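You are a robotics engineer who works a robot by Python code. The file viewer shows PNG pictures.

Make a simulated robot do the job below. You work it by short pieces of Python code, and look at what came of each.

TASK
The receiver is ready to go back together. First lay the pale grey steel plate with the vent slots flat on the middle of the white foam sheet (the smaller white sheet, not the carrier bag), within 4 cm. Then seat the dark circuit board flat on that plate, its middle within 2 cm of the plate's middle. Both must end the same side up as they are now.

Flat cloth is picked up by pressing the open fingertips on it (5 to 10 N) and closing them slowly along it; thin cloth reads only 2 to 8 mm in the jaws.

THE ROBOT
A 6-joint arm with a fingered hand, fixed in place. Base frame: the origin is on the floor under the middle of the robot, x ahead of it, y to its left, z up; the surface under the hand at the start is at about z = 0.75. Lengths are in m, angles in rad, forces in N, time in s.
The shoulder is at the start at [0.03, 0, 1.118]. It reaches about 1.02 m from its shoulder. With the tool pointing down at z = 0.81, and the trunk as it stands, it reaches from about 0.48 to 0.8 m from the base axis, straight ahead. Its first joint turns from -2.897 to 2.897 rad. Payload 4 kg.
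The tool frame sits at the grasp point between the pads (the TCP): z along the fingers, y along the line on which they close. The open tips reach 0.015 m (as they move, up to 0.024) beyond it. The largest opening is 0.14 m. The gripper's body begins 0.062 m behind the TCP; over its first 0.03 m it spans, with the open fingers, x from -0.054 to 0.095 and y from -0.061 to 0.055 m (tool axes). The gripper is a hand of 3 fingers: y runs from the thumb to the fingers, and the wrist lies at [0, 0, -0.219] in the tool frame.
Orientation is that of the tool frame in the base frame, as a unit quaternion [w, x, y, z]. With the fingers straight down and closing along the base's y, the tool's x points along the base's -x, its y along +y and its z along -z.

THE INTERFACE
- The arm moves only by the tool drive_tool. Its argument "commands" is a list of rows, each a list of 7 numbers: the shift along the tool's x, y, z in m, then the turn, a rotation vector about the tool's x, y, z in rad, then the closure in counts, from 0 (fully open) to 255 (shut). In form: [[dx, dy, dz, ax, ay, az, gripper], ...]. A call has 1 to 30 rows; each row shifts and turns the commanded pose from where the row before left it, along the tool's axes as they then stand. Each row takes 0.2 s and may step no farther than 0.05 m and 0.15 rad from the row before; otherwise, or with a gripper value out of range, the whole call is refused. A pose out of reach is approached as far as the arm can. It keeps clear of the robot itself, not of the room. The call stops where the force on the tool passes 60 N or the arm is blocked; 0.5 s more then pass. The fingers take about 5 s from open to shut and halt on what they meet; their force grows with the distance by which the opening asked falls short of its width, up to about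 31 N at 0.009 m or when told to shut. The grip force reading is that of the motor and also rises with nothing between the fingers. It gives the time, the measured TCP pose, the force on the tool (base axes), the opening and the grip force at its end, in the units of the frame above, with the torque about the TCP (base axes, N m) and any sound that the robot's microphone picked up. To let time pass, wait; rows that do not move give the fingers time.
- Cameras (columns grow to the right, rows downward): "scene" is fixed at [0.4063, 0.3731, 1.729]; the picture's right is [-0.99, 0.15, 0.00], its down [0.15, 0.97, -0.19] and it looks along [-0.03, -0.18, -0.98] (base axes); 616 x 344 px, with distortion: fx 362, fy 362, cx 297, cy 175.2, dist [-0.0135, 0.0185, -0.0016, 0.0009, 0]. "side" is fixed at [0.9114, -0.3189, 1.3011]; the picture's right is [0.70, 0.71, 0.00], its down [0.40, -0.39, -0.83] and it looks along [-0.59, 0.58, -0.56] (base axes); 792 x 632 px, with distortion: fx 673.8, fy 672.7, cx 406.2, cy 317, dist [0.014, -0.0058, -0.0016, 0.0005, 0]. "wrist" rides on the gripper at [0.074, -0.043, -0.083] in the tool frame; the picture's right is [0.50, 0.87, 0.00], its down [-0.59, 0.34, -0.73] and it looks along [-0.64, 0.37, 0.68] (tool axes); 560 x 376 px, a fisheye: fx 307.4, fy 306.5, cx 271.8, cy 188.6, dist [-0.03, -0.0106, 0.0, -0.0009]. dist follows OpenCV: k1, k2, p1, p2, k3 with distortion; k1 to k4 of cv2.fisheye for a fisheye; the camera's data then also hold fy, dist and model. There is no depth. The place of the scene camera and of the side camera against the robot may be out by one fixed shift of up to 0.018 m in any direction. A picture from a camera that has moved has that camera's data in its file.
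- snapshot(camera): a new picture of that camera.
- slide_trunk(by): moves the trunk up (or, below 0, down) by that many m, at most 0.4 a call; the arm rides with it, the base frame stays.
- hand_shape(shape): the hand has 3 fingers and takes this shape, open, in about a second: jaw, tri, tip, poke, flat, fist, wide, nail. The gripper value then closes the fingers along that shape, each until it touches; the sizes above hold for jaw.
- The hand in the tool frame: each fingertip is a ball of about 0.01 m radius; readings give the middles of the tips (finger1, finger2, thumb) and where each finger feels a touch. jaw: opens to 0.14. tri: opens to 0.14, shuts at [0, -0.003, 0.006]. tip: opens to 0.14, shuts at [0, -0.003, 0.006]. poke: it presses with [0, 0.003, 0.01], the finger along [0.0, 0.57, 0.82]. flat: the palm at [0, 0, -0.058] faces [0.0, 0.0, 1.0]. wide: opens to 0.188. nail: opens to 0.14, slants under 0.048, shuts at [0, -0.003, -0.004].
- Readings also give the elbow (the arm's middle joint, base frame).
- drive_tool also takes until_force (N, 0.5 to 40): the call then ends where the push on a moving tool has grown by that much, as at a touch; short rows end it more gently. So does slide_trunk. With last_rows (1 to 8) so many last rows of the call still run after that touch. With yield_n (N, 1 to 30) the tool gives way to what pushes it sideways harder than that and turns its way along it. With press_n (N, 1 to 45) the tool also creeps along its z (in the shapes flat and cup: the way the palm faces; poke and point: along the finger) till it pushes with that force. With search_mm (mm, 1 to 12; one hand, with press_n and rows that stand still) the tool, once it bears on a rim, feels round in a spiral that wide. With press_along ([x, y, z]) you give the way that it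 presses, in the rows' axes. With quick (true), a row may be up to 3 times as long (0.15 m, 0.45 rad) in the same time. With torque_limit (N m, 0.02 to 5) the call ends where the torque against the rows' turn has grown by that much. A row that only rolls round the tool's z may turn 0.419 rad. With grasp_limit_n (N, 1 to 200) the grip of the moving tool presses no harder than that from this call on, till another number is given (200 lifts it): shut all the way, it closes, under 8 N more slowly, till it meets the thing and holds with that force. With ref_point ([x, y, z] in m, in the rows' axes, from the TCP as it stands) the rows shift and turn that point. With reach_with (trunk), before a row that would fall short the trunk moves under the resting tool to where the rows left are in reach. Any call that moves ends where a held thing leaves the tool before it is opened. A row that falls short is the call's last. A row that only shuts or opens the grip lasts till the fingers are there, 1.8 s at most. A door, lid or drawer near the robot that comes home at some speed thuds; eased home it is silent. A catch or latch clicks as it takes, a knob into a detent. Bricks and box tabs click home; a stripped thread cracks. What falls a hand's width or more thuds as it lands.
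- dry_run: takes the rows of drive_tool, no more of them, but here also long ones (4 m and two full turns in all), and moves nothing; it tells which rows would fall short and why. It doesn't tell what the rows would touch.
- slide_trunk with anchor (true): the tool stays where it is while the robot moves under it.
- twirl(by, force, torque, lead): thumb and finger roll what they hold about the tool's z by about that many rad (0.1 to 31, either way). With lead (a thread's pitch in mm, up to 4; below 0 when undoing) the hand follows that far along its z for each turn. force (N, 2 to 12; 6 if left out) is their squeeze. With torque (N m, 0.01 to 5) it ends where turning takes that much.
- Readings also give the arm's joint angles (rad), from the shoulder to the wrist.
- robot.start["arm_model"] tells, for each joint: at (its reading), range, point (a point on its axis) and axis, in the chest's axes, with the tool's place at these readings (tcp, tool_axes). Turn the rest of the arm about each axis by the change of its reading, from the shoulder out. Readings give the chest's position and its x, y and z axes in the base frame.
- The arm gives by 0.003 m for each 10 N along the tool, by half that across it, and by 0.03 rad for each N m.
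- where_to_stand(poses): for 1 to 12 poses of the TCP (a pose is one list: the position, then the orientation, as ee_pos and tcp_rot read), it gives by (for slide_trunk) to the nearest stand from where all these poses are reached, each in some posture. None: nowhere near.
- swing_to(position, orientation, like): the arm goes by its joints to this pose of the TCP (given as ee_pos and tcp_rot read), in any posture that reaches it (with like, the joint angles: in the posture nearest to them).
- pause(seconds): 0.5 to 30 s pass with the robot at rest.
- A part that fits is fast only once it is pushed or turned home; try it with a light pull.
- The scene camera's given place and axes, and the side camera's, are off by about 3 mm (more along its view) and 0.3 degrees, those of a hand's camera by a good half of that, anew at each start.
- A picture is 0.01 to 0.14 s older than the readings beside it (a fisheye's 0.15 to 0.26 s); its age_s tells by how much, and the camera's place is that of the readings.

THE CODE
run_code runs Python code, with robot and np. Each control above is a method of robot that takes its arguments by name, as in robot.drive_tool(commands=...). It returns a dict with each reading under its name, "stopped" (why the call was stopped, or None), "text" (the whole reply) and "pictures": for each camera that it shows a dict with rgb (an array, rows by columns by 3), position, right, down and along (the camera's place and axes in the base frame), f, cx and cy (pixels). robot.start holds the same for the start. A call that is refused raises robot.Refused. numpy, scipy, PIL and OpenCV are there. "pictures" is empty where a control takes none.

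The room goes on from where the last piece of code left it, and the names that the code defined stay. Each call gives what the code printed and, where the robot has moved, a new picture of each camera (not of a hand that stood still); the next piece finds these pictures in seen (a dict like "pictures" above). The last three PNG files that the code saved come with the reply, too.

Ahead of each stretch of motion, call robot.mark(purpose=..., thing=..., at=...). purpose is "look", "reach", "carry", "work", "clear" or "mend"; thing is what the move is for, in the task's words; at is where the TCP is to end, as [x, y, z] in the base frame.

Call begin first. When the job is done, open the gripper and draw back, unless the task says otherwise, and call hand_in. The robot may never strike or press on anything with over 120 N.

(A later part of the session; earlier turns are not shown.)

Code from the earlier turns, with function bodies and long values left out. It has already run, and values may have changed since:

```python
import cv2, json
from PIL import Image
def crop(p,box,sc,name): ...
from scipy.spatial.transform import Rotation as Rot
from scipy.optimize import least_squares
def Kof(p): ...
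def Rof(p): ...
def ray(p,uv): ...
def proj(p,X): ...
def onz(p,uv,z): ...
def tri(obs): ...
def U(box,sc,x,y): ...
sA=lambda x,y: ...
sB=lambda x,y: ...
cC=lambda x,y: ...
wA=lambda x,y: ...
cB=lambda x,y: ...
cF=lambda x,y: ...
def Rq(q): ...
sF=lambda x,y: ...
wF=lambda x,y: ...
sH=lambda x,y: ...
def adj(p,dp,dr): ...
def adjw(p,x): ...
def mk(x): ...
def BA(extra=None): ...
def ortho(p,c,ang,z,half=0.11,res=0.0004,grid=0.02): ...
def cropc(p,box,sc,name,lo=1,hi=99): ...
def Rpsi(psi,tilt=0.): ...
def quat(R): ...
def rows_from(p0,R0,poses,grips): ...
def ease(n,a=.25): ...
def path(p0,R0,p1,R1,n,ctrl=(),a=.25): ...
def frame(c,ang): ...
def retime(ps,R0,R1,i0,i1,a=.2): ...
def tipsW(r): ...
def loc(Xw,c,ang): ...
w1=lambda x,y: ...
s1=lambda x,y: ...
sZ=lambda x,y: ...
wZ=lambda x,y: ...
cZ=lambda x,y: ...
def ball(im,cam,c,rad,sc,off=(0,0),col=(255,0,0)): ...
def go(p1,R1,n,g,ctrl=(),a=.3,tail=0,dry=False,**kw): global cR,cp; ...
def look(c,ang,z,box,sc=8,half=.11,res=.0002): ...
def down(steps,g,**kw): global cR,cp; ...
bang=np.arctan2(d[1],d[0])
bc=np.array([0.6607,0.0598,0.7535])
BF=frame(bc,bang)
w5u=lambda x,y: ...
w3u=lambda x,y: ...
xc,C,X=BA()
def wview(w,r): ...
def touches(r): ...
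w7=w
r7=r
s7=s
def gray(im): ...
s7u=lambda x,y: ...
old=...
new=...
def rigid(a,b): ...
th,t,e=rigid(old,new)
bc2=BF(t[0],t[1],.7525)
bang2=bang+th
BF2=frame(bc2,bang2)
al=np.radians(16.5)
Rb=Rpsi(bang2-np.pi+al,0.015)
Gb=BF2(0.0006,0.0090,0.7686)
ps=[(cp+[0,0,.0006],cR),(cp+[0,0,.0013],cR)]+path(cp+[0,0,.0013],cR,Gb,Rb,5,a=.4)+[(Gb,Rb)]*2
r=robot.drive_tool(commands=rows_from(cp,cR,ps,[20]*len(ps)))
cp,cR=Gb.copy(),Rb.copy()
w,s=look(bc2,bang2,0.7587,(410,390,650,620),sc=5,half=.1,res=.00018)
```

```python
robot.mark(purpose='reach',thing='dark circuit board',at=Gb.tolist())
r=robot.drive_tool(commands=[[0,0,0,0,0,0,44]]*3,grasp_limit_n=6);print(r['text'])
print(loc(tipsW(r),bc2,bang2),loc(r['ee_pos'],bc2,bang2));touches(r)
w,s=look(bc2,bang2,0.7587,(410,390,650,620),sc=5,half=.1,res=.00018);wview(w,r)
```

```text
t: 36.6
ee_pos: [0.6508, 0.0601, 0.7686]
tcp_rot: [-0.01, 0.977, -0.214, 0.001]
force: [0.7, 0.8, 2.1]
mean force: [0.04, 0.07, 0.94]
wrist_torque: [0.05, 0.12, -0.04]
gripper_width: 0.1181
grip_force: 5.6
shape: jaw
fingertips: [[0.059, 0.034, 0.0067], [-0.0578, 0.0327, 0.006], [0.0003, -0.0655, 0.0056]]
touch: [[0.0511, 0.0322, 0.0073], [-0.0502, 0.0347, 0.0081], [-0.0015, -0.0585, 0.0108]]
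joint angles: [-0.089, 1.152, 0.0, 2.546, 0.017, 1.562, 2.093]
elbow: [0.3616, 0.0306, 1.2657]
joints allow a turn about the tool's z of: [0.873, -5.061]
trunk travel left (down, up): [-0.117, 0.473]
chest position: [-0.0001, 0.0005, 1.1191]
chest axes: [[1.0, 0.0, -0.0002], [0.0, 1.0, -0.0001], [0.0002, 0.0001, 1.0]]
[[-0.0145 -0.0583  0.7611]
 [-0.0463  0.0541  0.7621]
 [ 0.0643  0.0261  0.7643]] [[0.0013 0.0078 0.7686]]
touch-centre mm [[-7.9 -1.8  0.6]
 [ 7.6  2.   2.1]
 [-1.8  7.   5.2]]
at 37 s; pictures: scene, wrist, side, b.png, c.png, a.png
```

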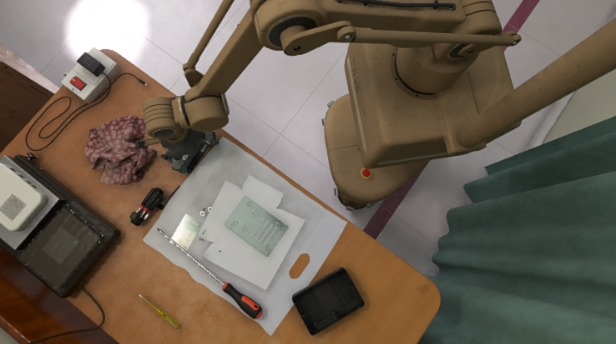

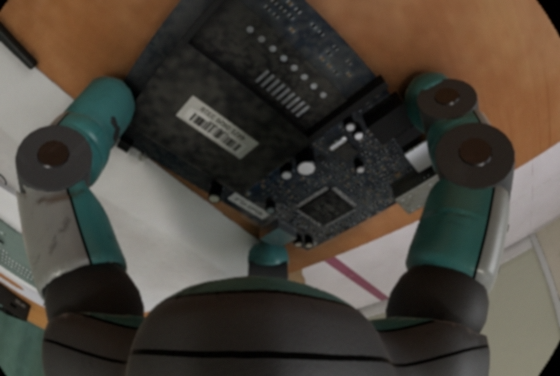

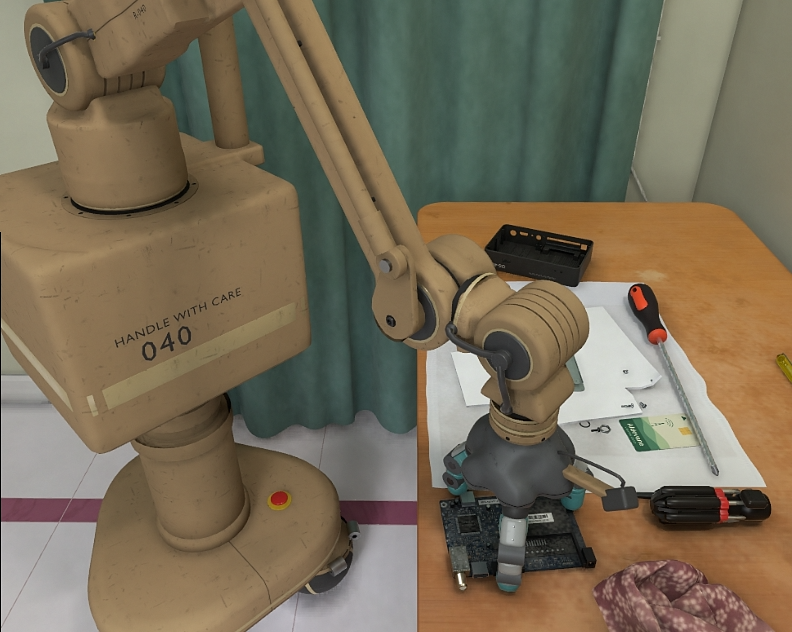

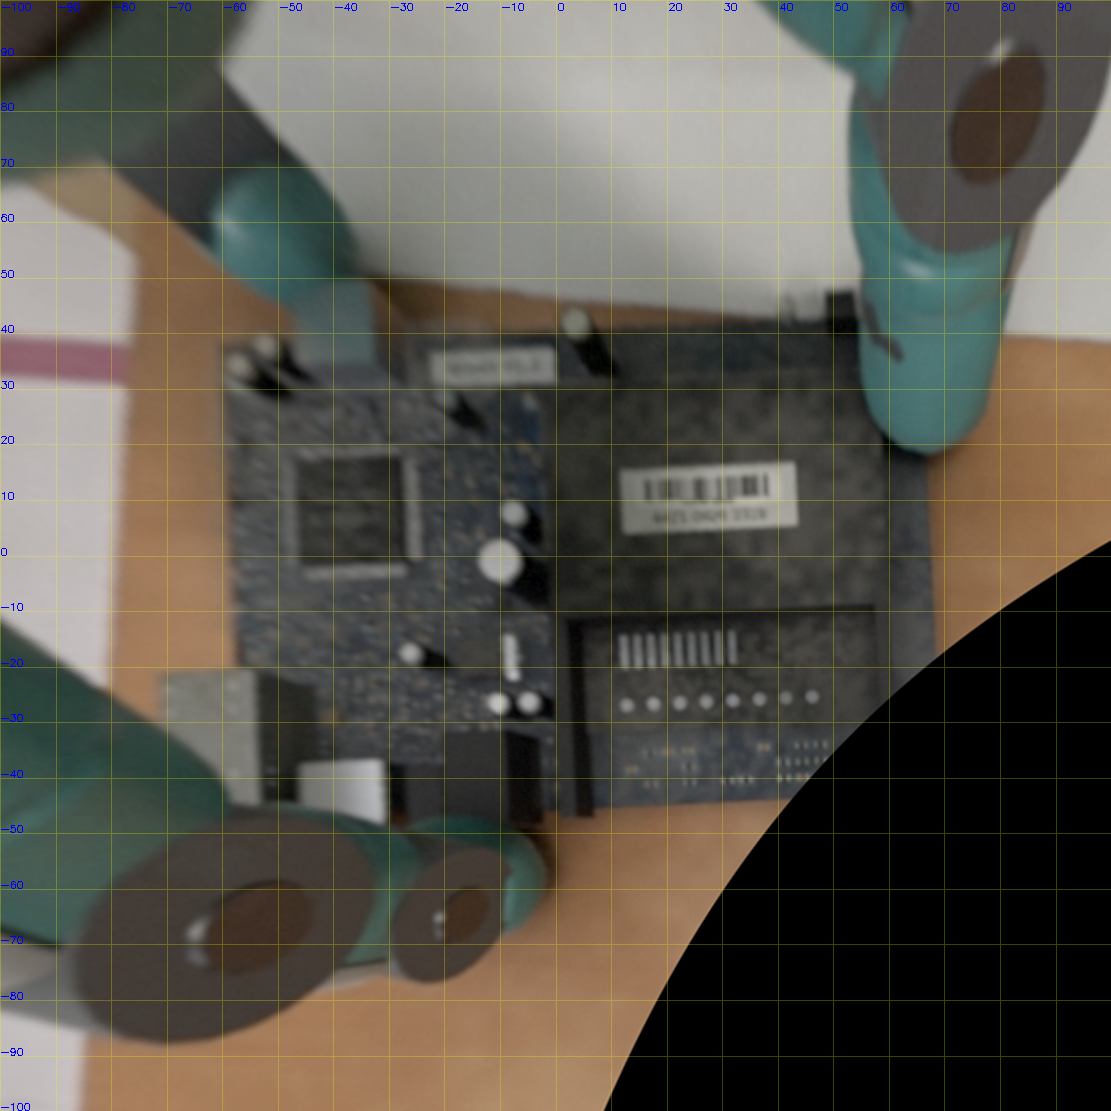

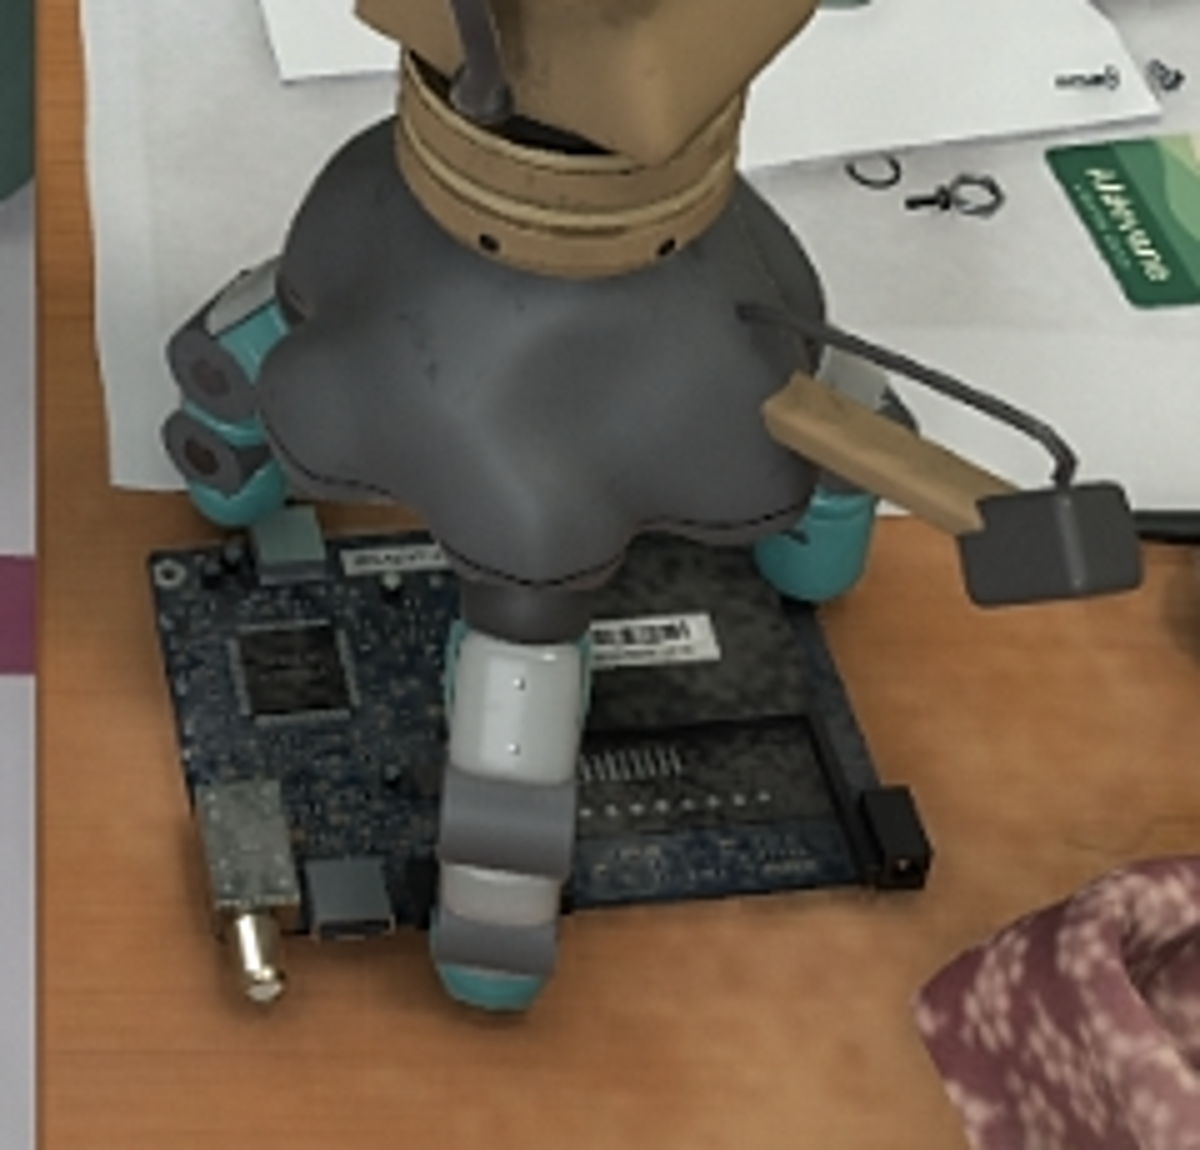

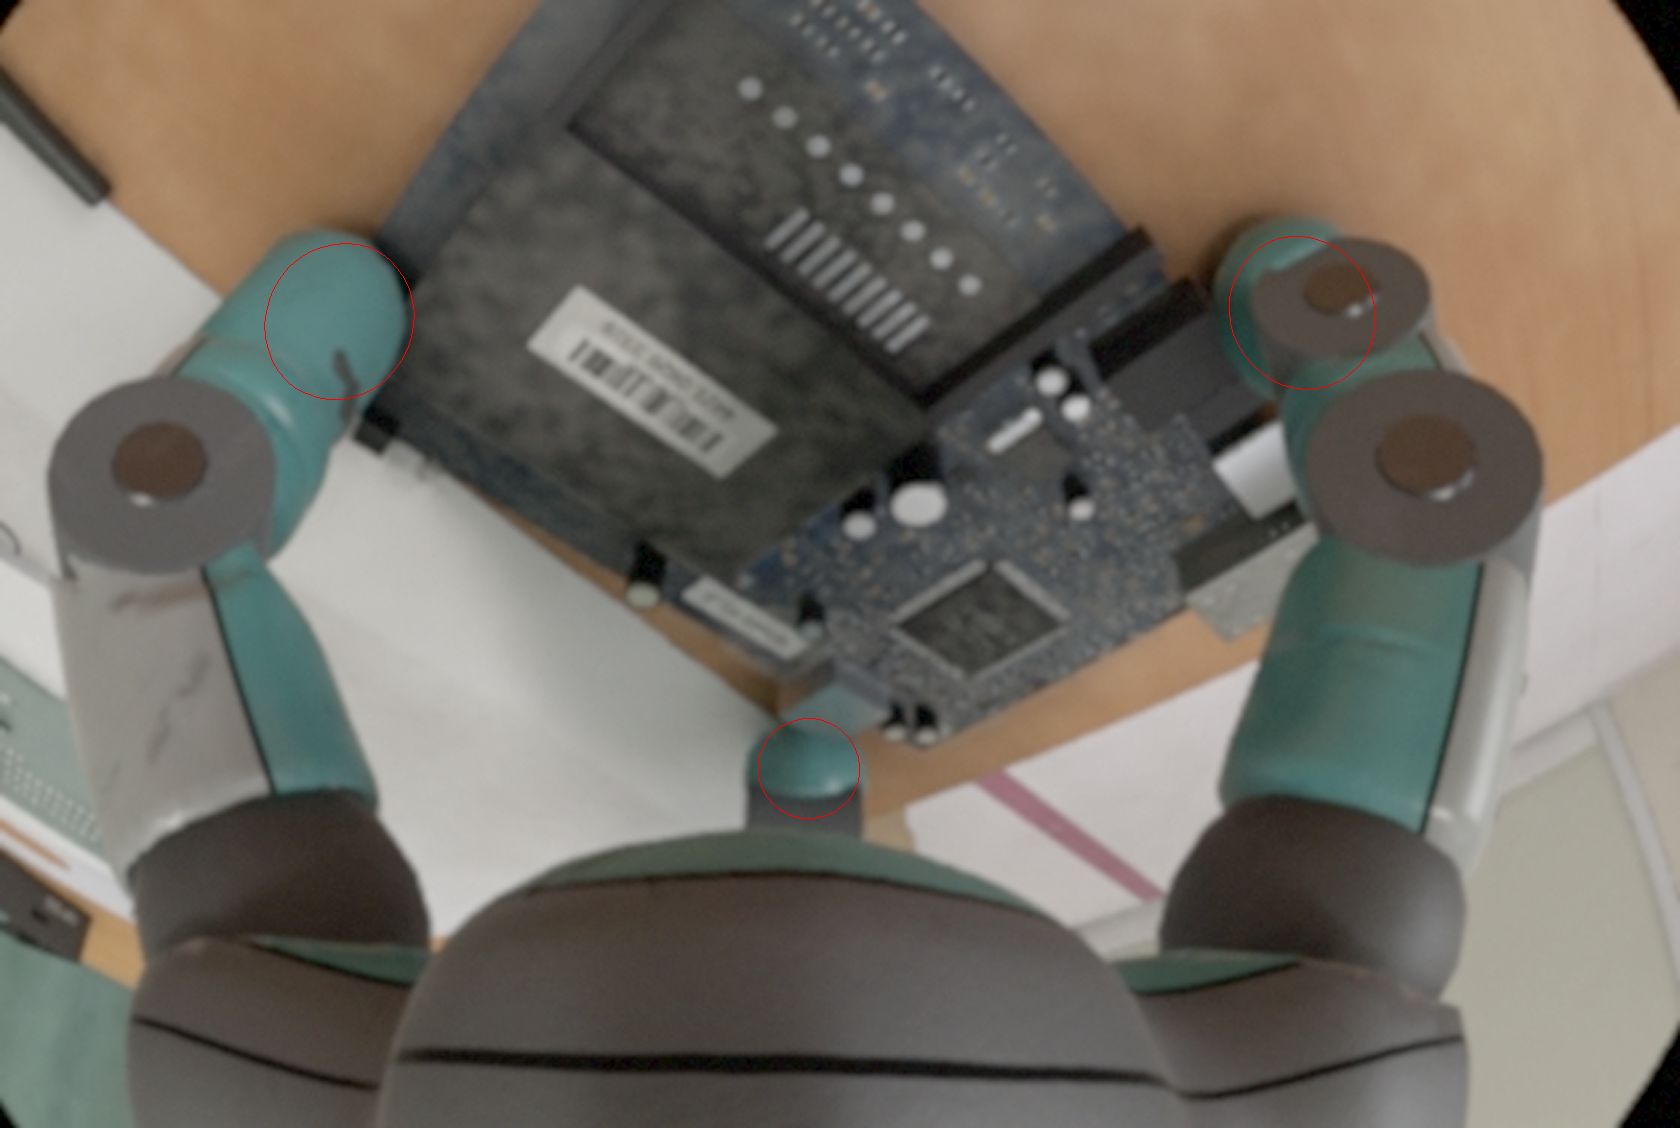

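```python
w8=w;r8=r;s8=s
L=Gb+[0,0,0.008]
robot.mark(purpose='carry',thing='dark circuit board',at=L.tolist())
r=go(L,Rb,4,50,a=.4)
touches(r)
w,s=look(bc2,bang2,0.7667,(410,390,650,620),sc=5,half=.1,res=.00018);wview(w,r);w9=w;r9=r
def flow(wa,wb,pts):
    a=cv2.cvtColor(wa['rgb'],cv2.COLOR_RGB2GRAY);b=cv2.cvtColor(wb['rgb'],cv2.COLOR_RGB2GRAY)
    p=np.array(pts,np.float32).reshape(-1,1,2);q,st,er=cv2.calcOpticalFlowPyrLK(a,b,p,None,winSize=(21,21),maxLevel=2)
    return (q-p).reshape(-1,2)
TP=[(195,112),(243,143),(251,30),(323,95),(306,168),(325,205),(248,205),(355,131)]
print(flow(w8,w9,TP))
```

```text
t: 37.8
ee_pos: [0.6487, 0.0593, 0.7761]
tcp_rot: [-0.01, 0.977, -0.214, 0.002]
force: [-0.6, 0.9, -0.6]
wrist_torque: [-0.02, 0.0, -0.01]
gripper_width: 0.11
grip_force: 0.0
shape: jaw
fingertips: [[0.0572, 0.0325, 0.0048], [-0.0575, 0.0327, 0.0056], [0.0002, -0.0659, 0.0048]]
joint angles: [-0.091, 1.133, 0.0, 2.541, 0.017, 1.56, 2.091]
elbow: [0.358, 0.0298, 1.2751]
joints allow a turn about the tool's z of: [0.873, -5.061]
trunk travel left (down, up): [-0.117, 0.473]
chest position: [0.0, 0.0005, 1.1191]
chest axes: [[1.0, 0.0, -0.0003], [0.0, 1.0, -0.0001], [0.0003, 0.0001, 1.0]]
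stopped in row 4: the held thing left the tool; the commanded pose is now the measured one
[[ -5.3463   5.8066]
 [ -7.9626   1.456 ]
 [ 37.9992   0.8806]
 [-16.8602   0.6307]
 [-10.5642  -3.2551]
 [ -5.3567  -5.3997]
 [ -2.2233  -2.7469]
 [-15.6854  -3.2975]]
at 39 s; pictures: scene, wrist, side, b.png, c.png, a.png
```

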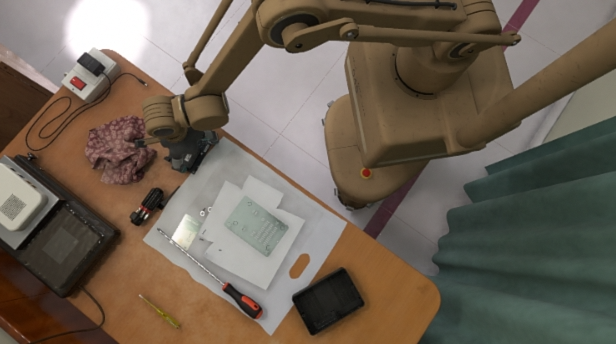

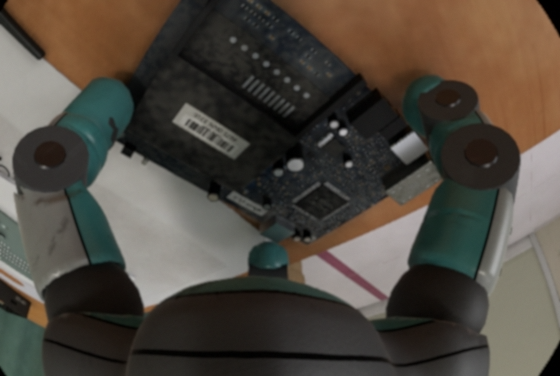

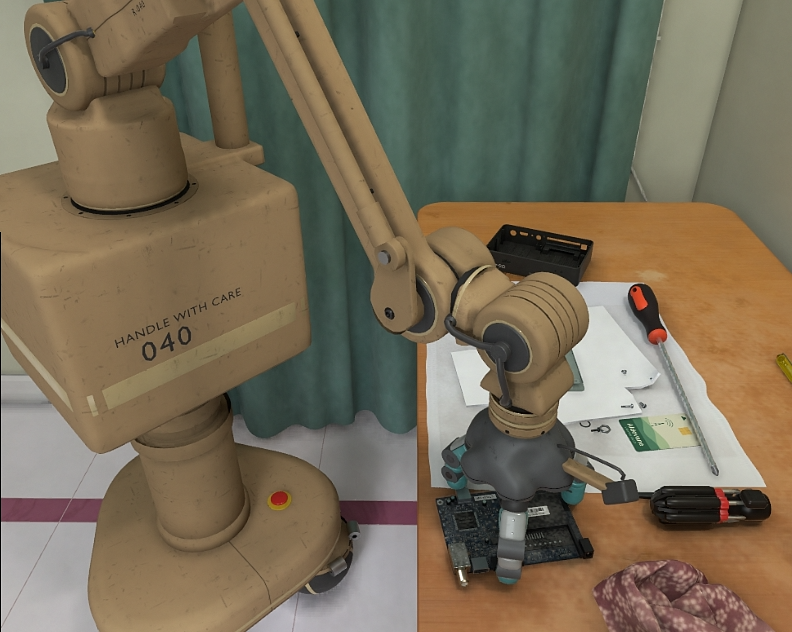

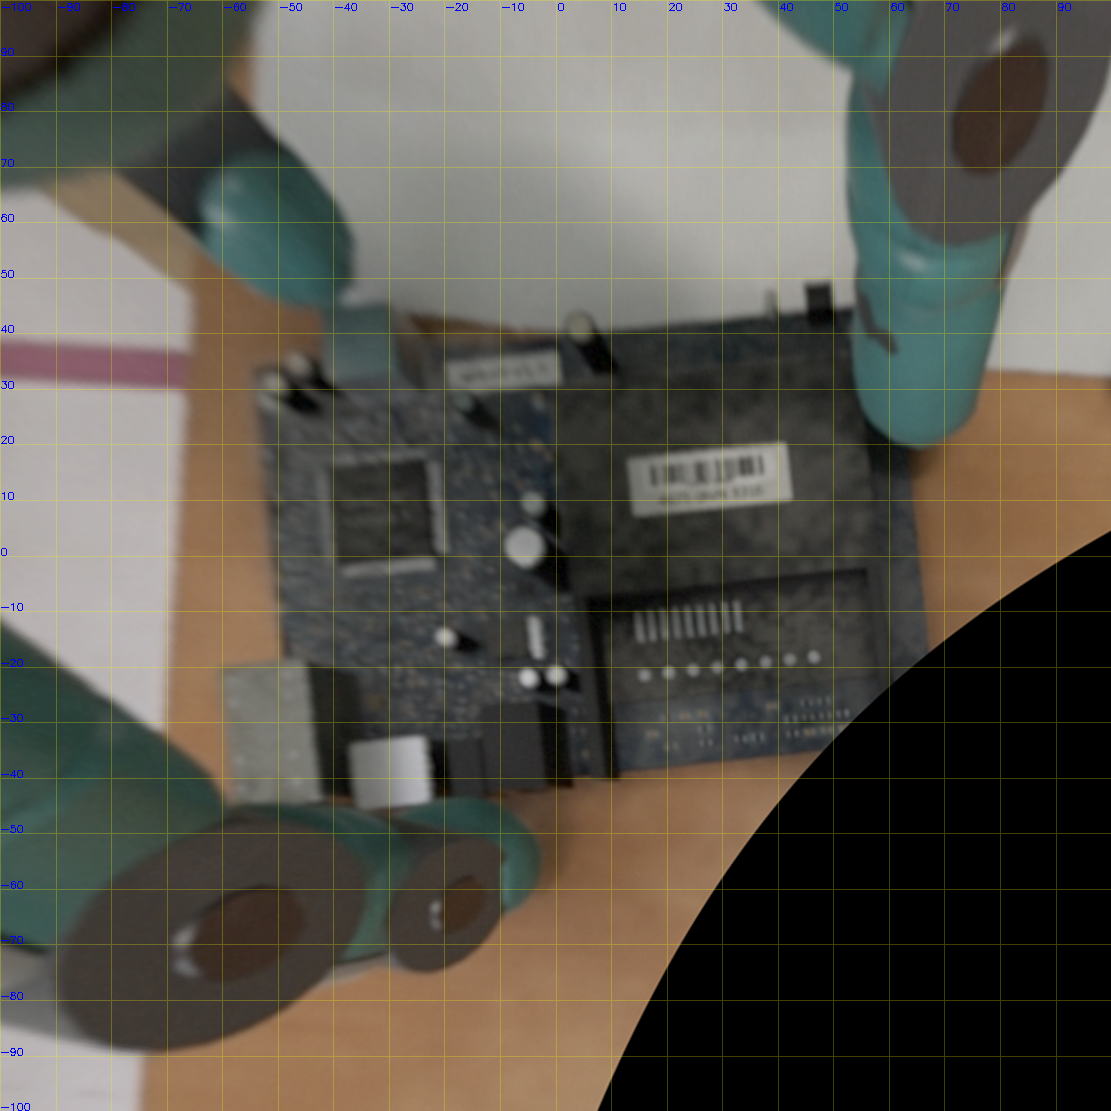

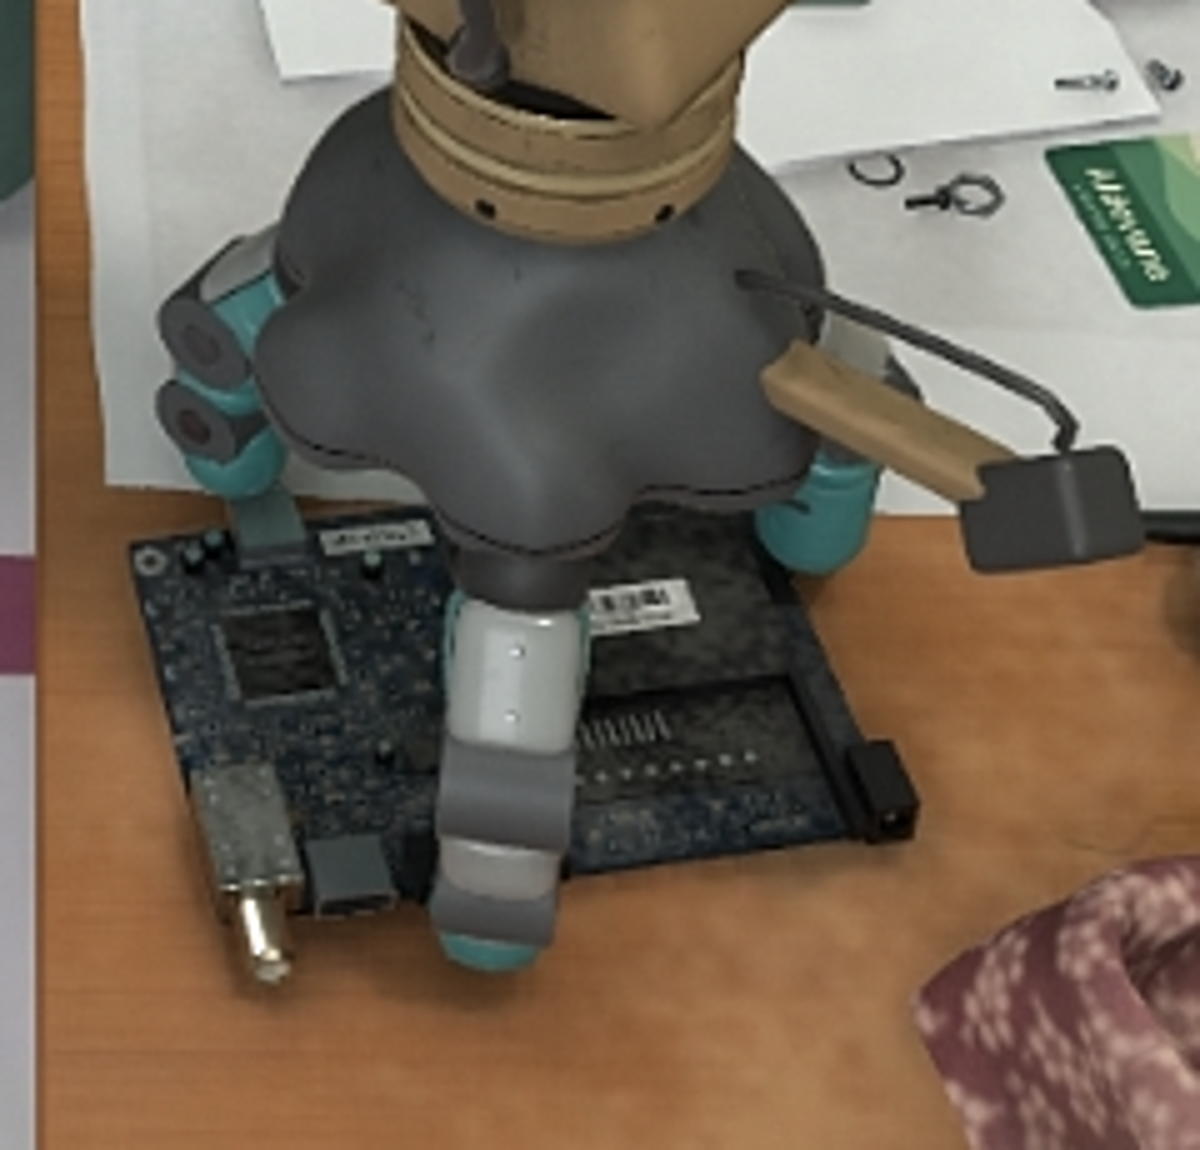

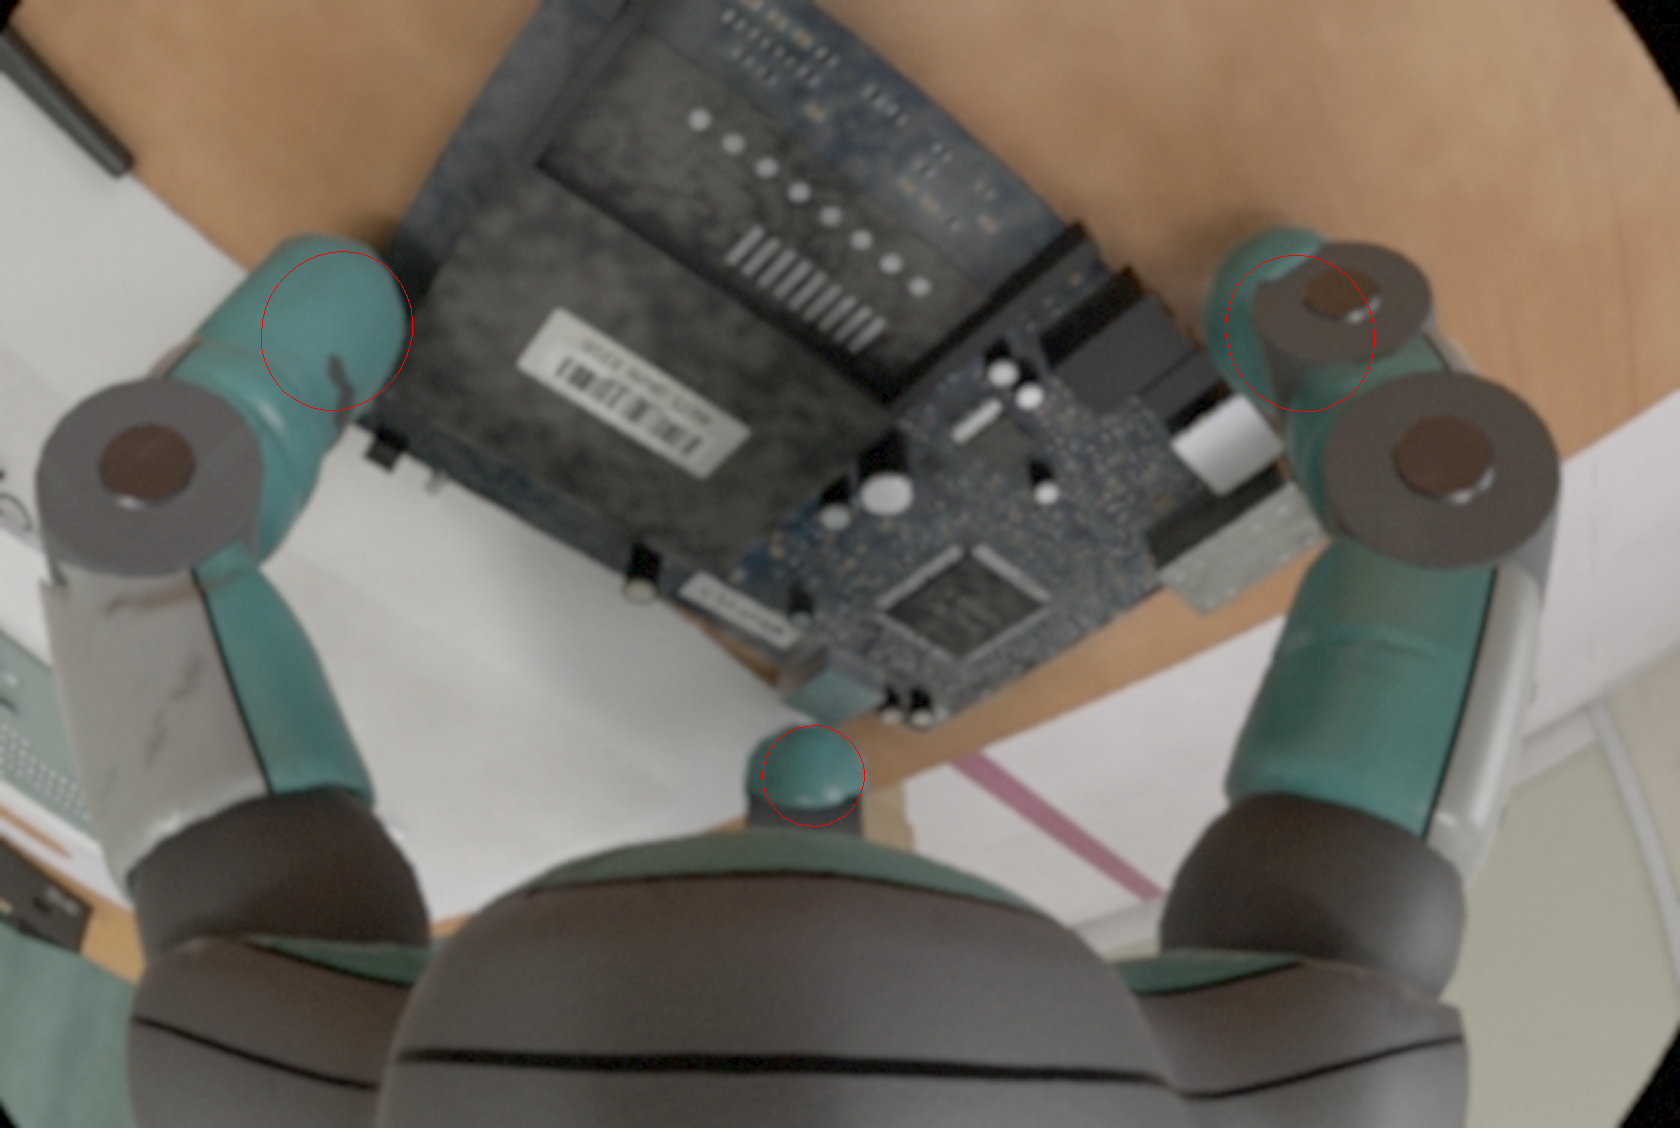

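```python
def board_side(pix,off=(410,390),sc=5):
    new=np.array([loc(onz(C['side'],U(off,sc,*u),z),bc,bang)[0,:2] for u,z in zip(pix,(.7525,.754,.7535,.7623,.758))])
    th,t,e=rigid(old,new);print(np.degrees(th),t,np.abs(e).max()*1000)
    return BF(t[0],t[1],.7525),bang+th
bc3,bang3=board_side([(151,562),(750,757),(281,653),(243,824),(890,815)]);BF3=frame(bc3,bang3)
# board model points (board frame), PnP in the wrist pictures -> tool pose in the board frame
BM={k:loc(X[k],bc,bang)[0] for k in('bh1','bh2','blab','bchip','bcap','cap2','dot1','dot8','usb','hdmi','rf')}
def pnp(w,pix,sc=3):
    cam=adjw(w,xc);ks=list(pix);Pm=np.array([BM[k] for k in ks])-[0,0,.7525];uv=np.array([U((0,0),sc,*pix[k]) for k in ks])
    def res(v): return (proj(cam,Pm@Rot.from_euler('zyx',v[3:]).as_matrix().T+v[:3])-uv).ravel()
    return res
def solve(w,r,pix,c0,a0):
    o=least_squares(pnp(w,pix),np.r_[c0[:2],c0[2],a0,0,0]);v=o.x
    Rm=Rot.from_euler('zyx',v[3:]).as_matrix()
    print('board',v[:3],np.degrees(v[3:]),'rms',np.sqrt(np.mean(o.fun**2)).round(2))
    print(' tips in board mm',((tipsW(r)-v[:3])@Rm*1000).round(1).tolist(),'tcp',((np.array(r['ee_pos'])-v[:3])@Rm*1000).round(1))
    return v
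solve(w7,r7,dict(blab=(669,425),bchip=(1004,638),bcap=(936,530),cap2=(672,625),dot1=(975,315),dot8=(746,134)),bc2,bang2)
solve(w8,r8,dict(blab=(651,385),bchip=(979,622),bcap=(918,505),cap2=(643,596),dot1=(969,285),dot8=(749,88)),bc2,bang2)
solve(w9,r9,dict(blab=(632,396),bchip=(964,605),bcap=(886,493),cap2=(640,591),dot1=(919,286),dot8=(699,119),hdmi=(1226,445)),bc2,bang2)
print(bc3,np.degrees(bang3))
Image.fromarray(np.hstack([ortho(adjw(w9,xc),bc3,bang3,.7587,half=.1,res=.00025,grid=.01),ortho({**C['side'],'rgb':s['rgb']},bc3,bang3,.7505,half=.1,res=.00025,grid=.01)])).save('b.png')
```

```text
9.546227958279198 [-0.01    0.0047] 0.5676314798468973
board [0.6558 0.0529 0.7541] [49.011  -0.3089 -1.0259] rms 0.32
 tips in board mm [[-14.7, -55.3, 7.3], [-35.8, 59.2, 9.4], [66.5, 19.4, 9.5]] tcp [ 7.4  8.6 14.8]
board [0.6567 0.0515 0.7534] [51.3572 -0.4225 -0.6141] rms 0.33
 tips in board mm [[-15.7, -55.5, 7.0], [-42.5, 58.1, 9.3], [66.7, 25.3, 11.5]] tcp [ 3.   9.8 15.4]
board [0.6494 0.0548 0.7523] [54.6767 -0.1749 -0.2679] rms 0.35
 tips in board mm [[-18.0, -59.1, 17.9], [-39.4, 53.6, 17.7], [68.1, 15.0, 20.5]] tcp [ 3.2  3.1 23.8]
[0.6503 0.0561 0.7525] 54.33218978693969
at 39 s; pictures: b.png
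```

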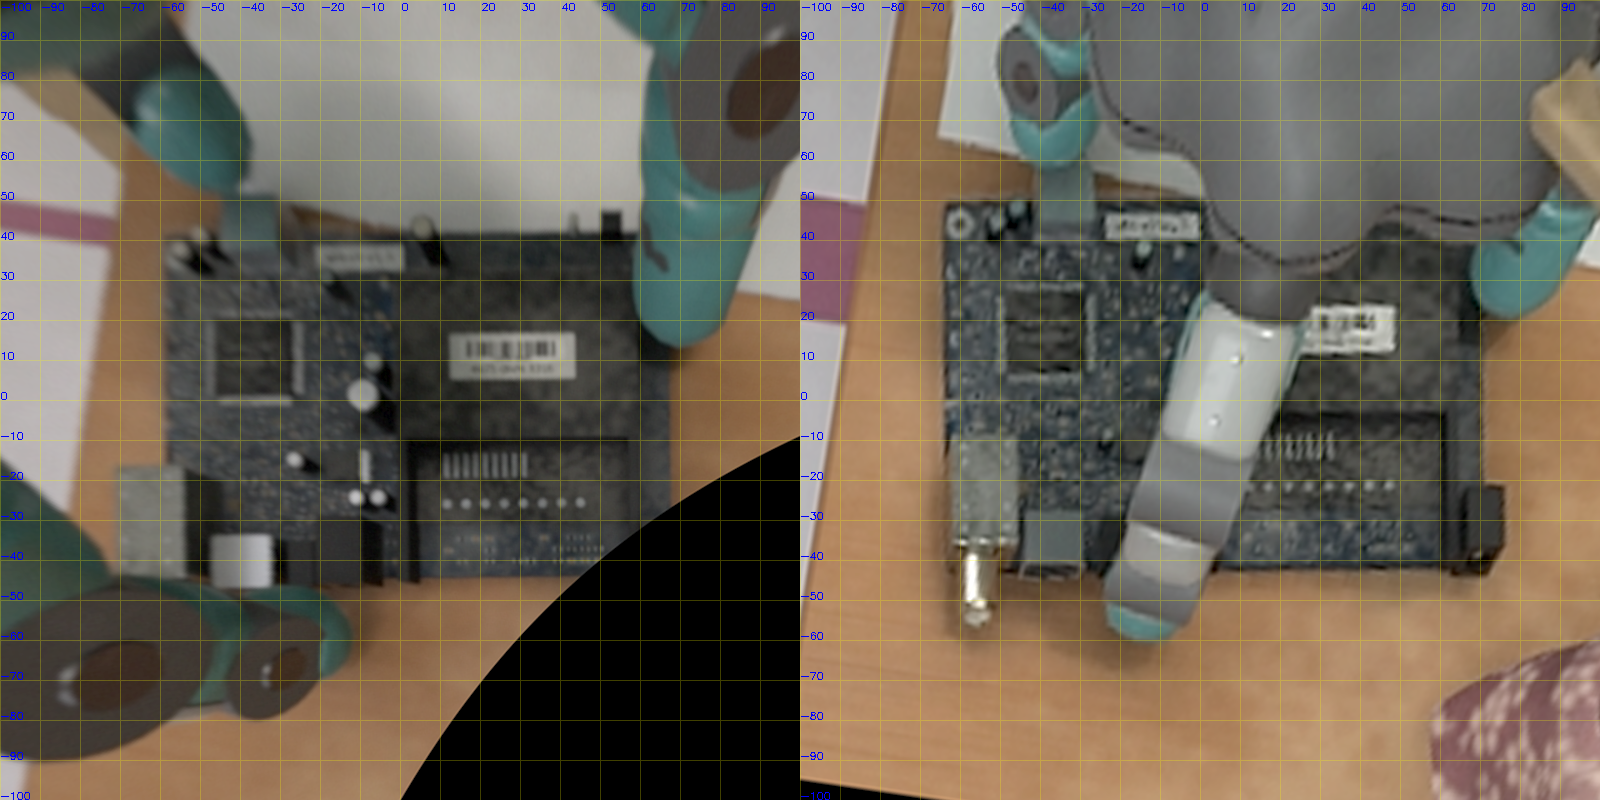

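```python
bc3=np.array([0.6498,0.0554,0.7525]);bang3=np.radians(54.5);BF3=frame(bc3,bang3)
al=np.radians(10.6)
f2dir=np.array([-0.866,0.5,0]);ax=np.cross(f2dir,[0,0,-1.])  # turn about this raises finger2
Rt=Rot.from_rotvec(ax*0.04).as_matrix();print(Rt@f2dir)
Rc=Rpsi(bang3+np.radians(60)+al-np.pi)@Rt
Gc=BF3(-0.0563,-0.0037,0.773)
ctrl=[cp+[0,0,.018],Gc+[0,0,.028]]
n=12
ps=retime(path(cp,cR,Gc,Rc,n,ctrl,.25),cR,Rc,1,11,.25)+[(Gc,Rc)]
tp=np.array([[.0635,.0367,.0055],[-.0635,.0367,.0055],[0,-.0733,.0055]])
for p,R in ps: print(((loc(p+tp@R.T,bc3,bang3)-[0,0,.7525])*1000).round(0).tolist())
rows=rows_from(cp,cR,ps,[28]*len(ps));print(np.abs(np.array(rows)).max(0))
txt=robot.dry_run(commands=rows)['text'];print(txt)
```

```text
[-0.8653  0.4996 -0.04  ]
[[-22.0, -66.0, 19.0], [-45.0, 59.0, 19.0], [75.0, 17.0, 21.0]]
[[-21.0, -67.0, 23.0], [-49.0, 57.0, 23.0], [72.0, 19.0, 25.0]]
[[-21.0, -69.0, 27.0], [-58.0, 52.0, 27.0], [66.0, 24.0, 29.0]]
[[-18.0, -72.0, 31.0], [-72.0, 44.0, 31.0], [54.0, 32.0, 32.0]]
[[-17.0, -73.0, 33.0], [-85.0, 34.0, 34.0], [41.0, 40.0, 33.0]]
[[-15.0, -72.0, 33.0], [-98.0, 24.0, 35.0], [27.0, 47.0, 34.0]]
[[-14.0, -71.0, 32.0], [-109.0, 13.0, 35.0], [12.0, 54.0, 32.0]]
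[[-12.0, -68.0, 30.0], [-118.0, 2.0, 33.0], [-4.0, 59.0, 30.0]]
[[-11.0, -64.0, 25.0], [-125.0, -9.0, 29.0], [-20.0, 63.0, 25.0]]
[[-10.0, -61.0, 19.0], [-128.0, -15.0, 23.0], [-29.0, 65.0, 19.0]]
[[-9.0, -59.0, 15.0], [-128.0, -17.0, 19.0], [-32.0, 65.0, 15.0]]
[[-9.0, -59.0, 14.0], [-129.0, -17.0, 18.0], [-32.0, 65.0, 14.0]]
[[-9.0, -59.0, 14.0], [-129.0, -17.0, 18.0], [-32.0, 65.0, 14.0]]
[ 0.0054  0.0078  0.006   0.0072  0.0041  0.1373 28.    ]
every row is in reach
fingertips at the last pose, as now bent (base frame): [[0.687, 0.014, 0.767], [0.592, -0.053, 0.771], [0.582, 0.062, 0.766]]
at 39 s; pictures: scene, wrist, side
```

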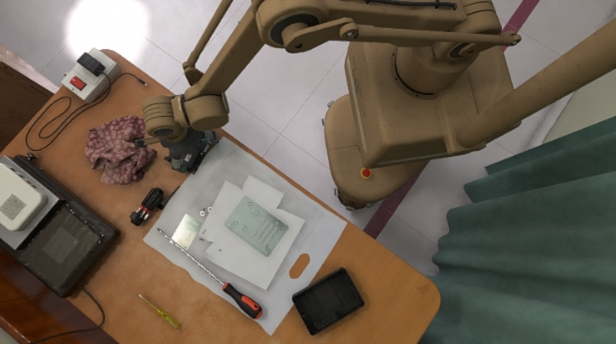

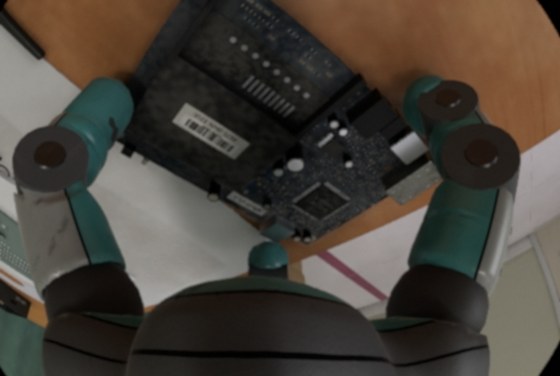

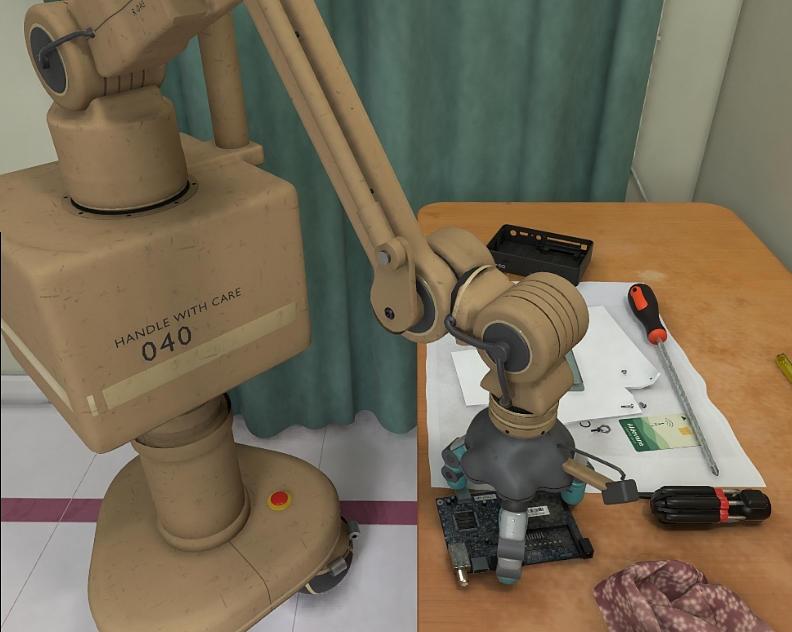

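```python
robot.mark(purpose='mend',thing='dark circuit board',at=[float(Gc[0]),float(Gc[1]),0.768])
r=robot.drive_tool(commands=rows);print(r['text']);cp,cR=Gc.copy(),Rc.copy()
print(loc(tipsW(r),bc3,bang3),loc(r['ee_pos'],bc3,bang3),Rot.from_matrix(cR.T@Rq(r['tcp_rot'])).as_rotvec())
w,s=look(bc3,bang3,0.7587,(370,390,610,620),sc=5,half=.1,res=.00018);wview(w,r);w10=w;r10=r
```

```text
t: 41.5
ee_pos: [0.6212, 0.0081, 0.7732]
tcp_rot: [0.014, 0.953, 0.304, -0.014]
force: [0.8, 0.2, -1.3]
wrist_torque: [0.02, -0.01, -0.02]
gripper_width: 0.1244
grip_force: 0.1
shape: jaw
fingertips: [[0.0626, 0.036, 0.0068], [-0.0638, 0.0356, 0.0046], [0.0002, -0.0727, 0.0061]]
joint angles: [-0.028, 1.103, 0.0, 2.611, -0.035, 1.59, 0.983]
elbow: [0.3537, 0.0068, 1.2831]
joints allow a turn about the tool's z of: [1.92, -3.84]
trunk travel left (down, up): [-0.117, 0.473]
chest position: [0.0002, 0.0005, 1.1191]
chest axes: [[1.0, 0.0, -0.0004], [0.0, 1.0, -0.0001], [0.0004, 0.0001, 1.0]]
[[-0.0081 -0.0587  0.7649]
 [-0.1272 -0.0169  0.7715]
 [-0.0314  0.0644  0.7658]] [[-0.0551 -0.0042  0.7732]] [ 0.0017 -0.0004 -0.005 ]
at 41 s; pictures: scene, wrist, side, b.png, c.png, a.png
```

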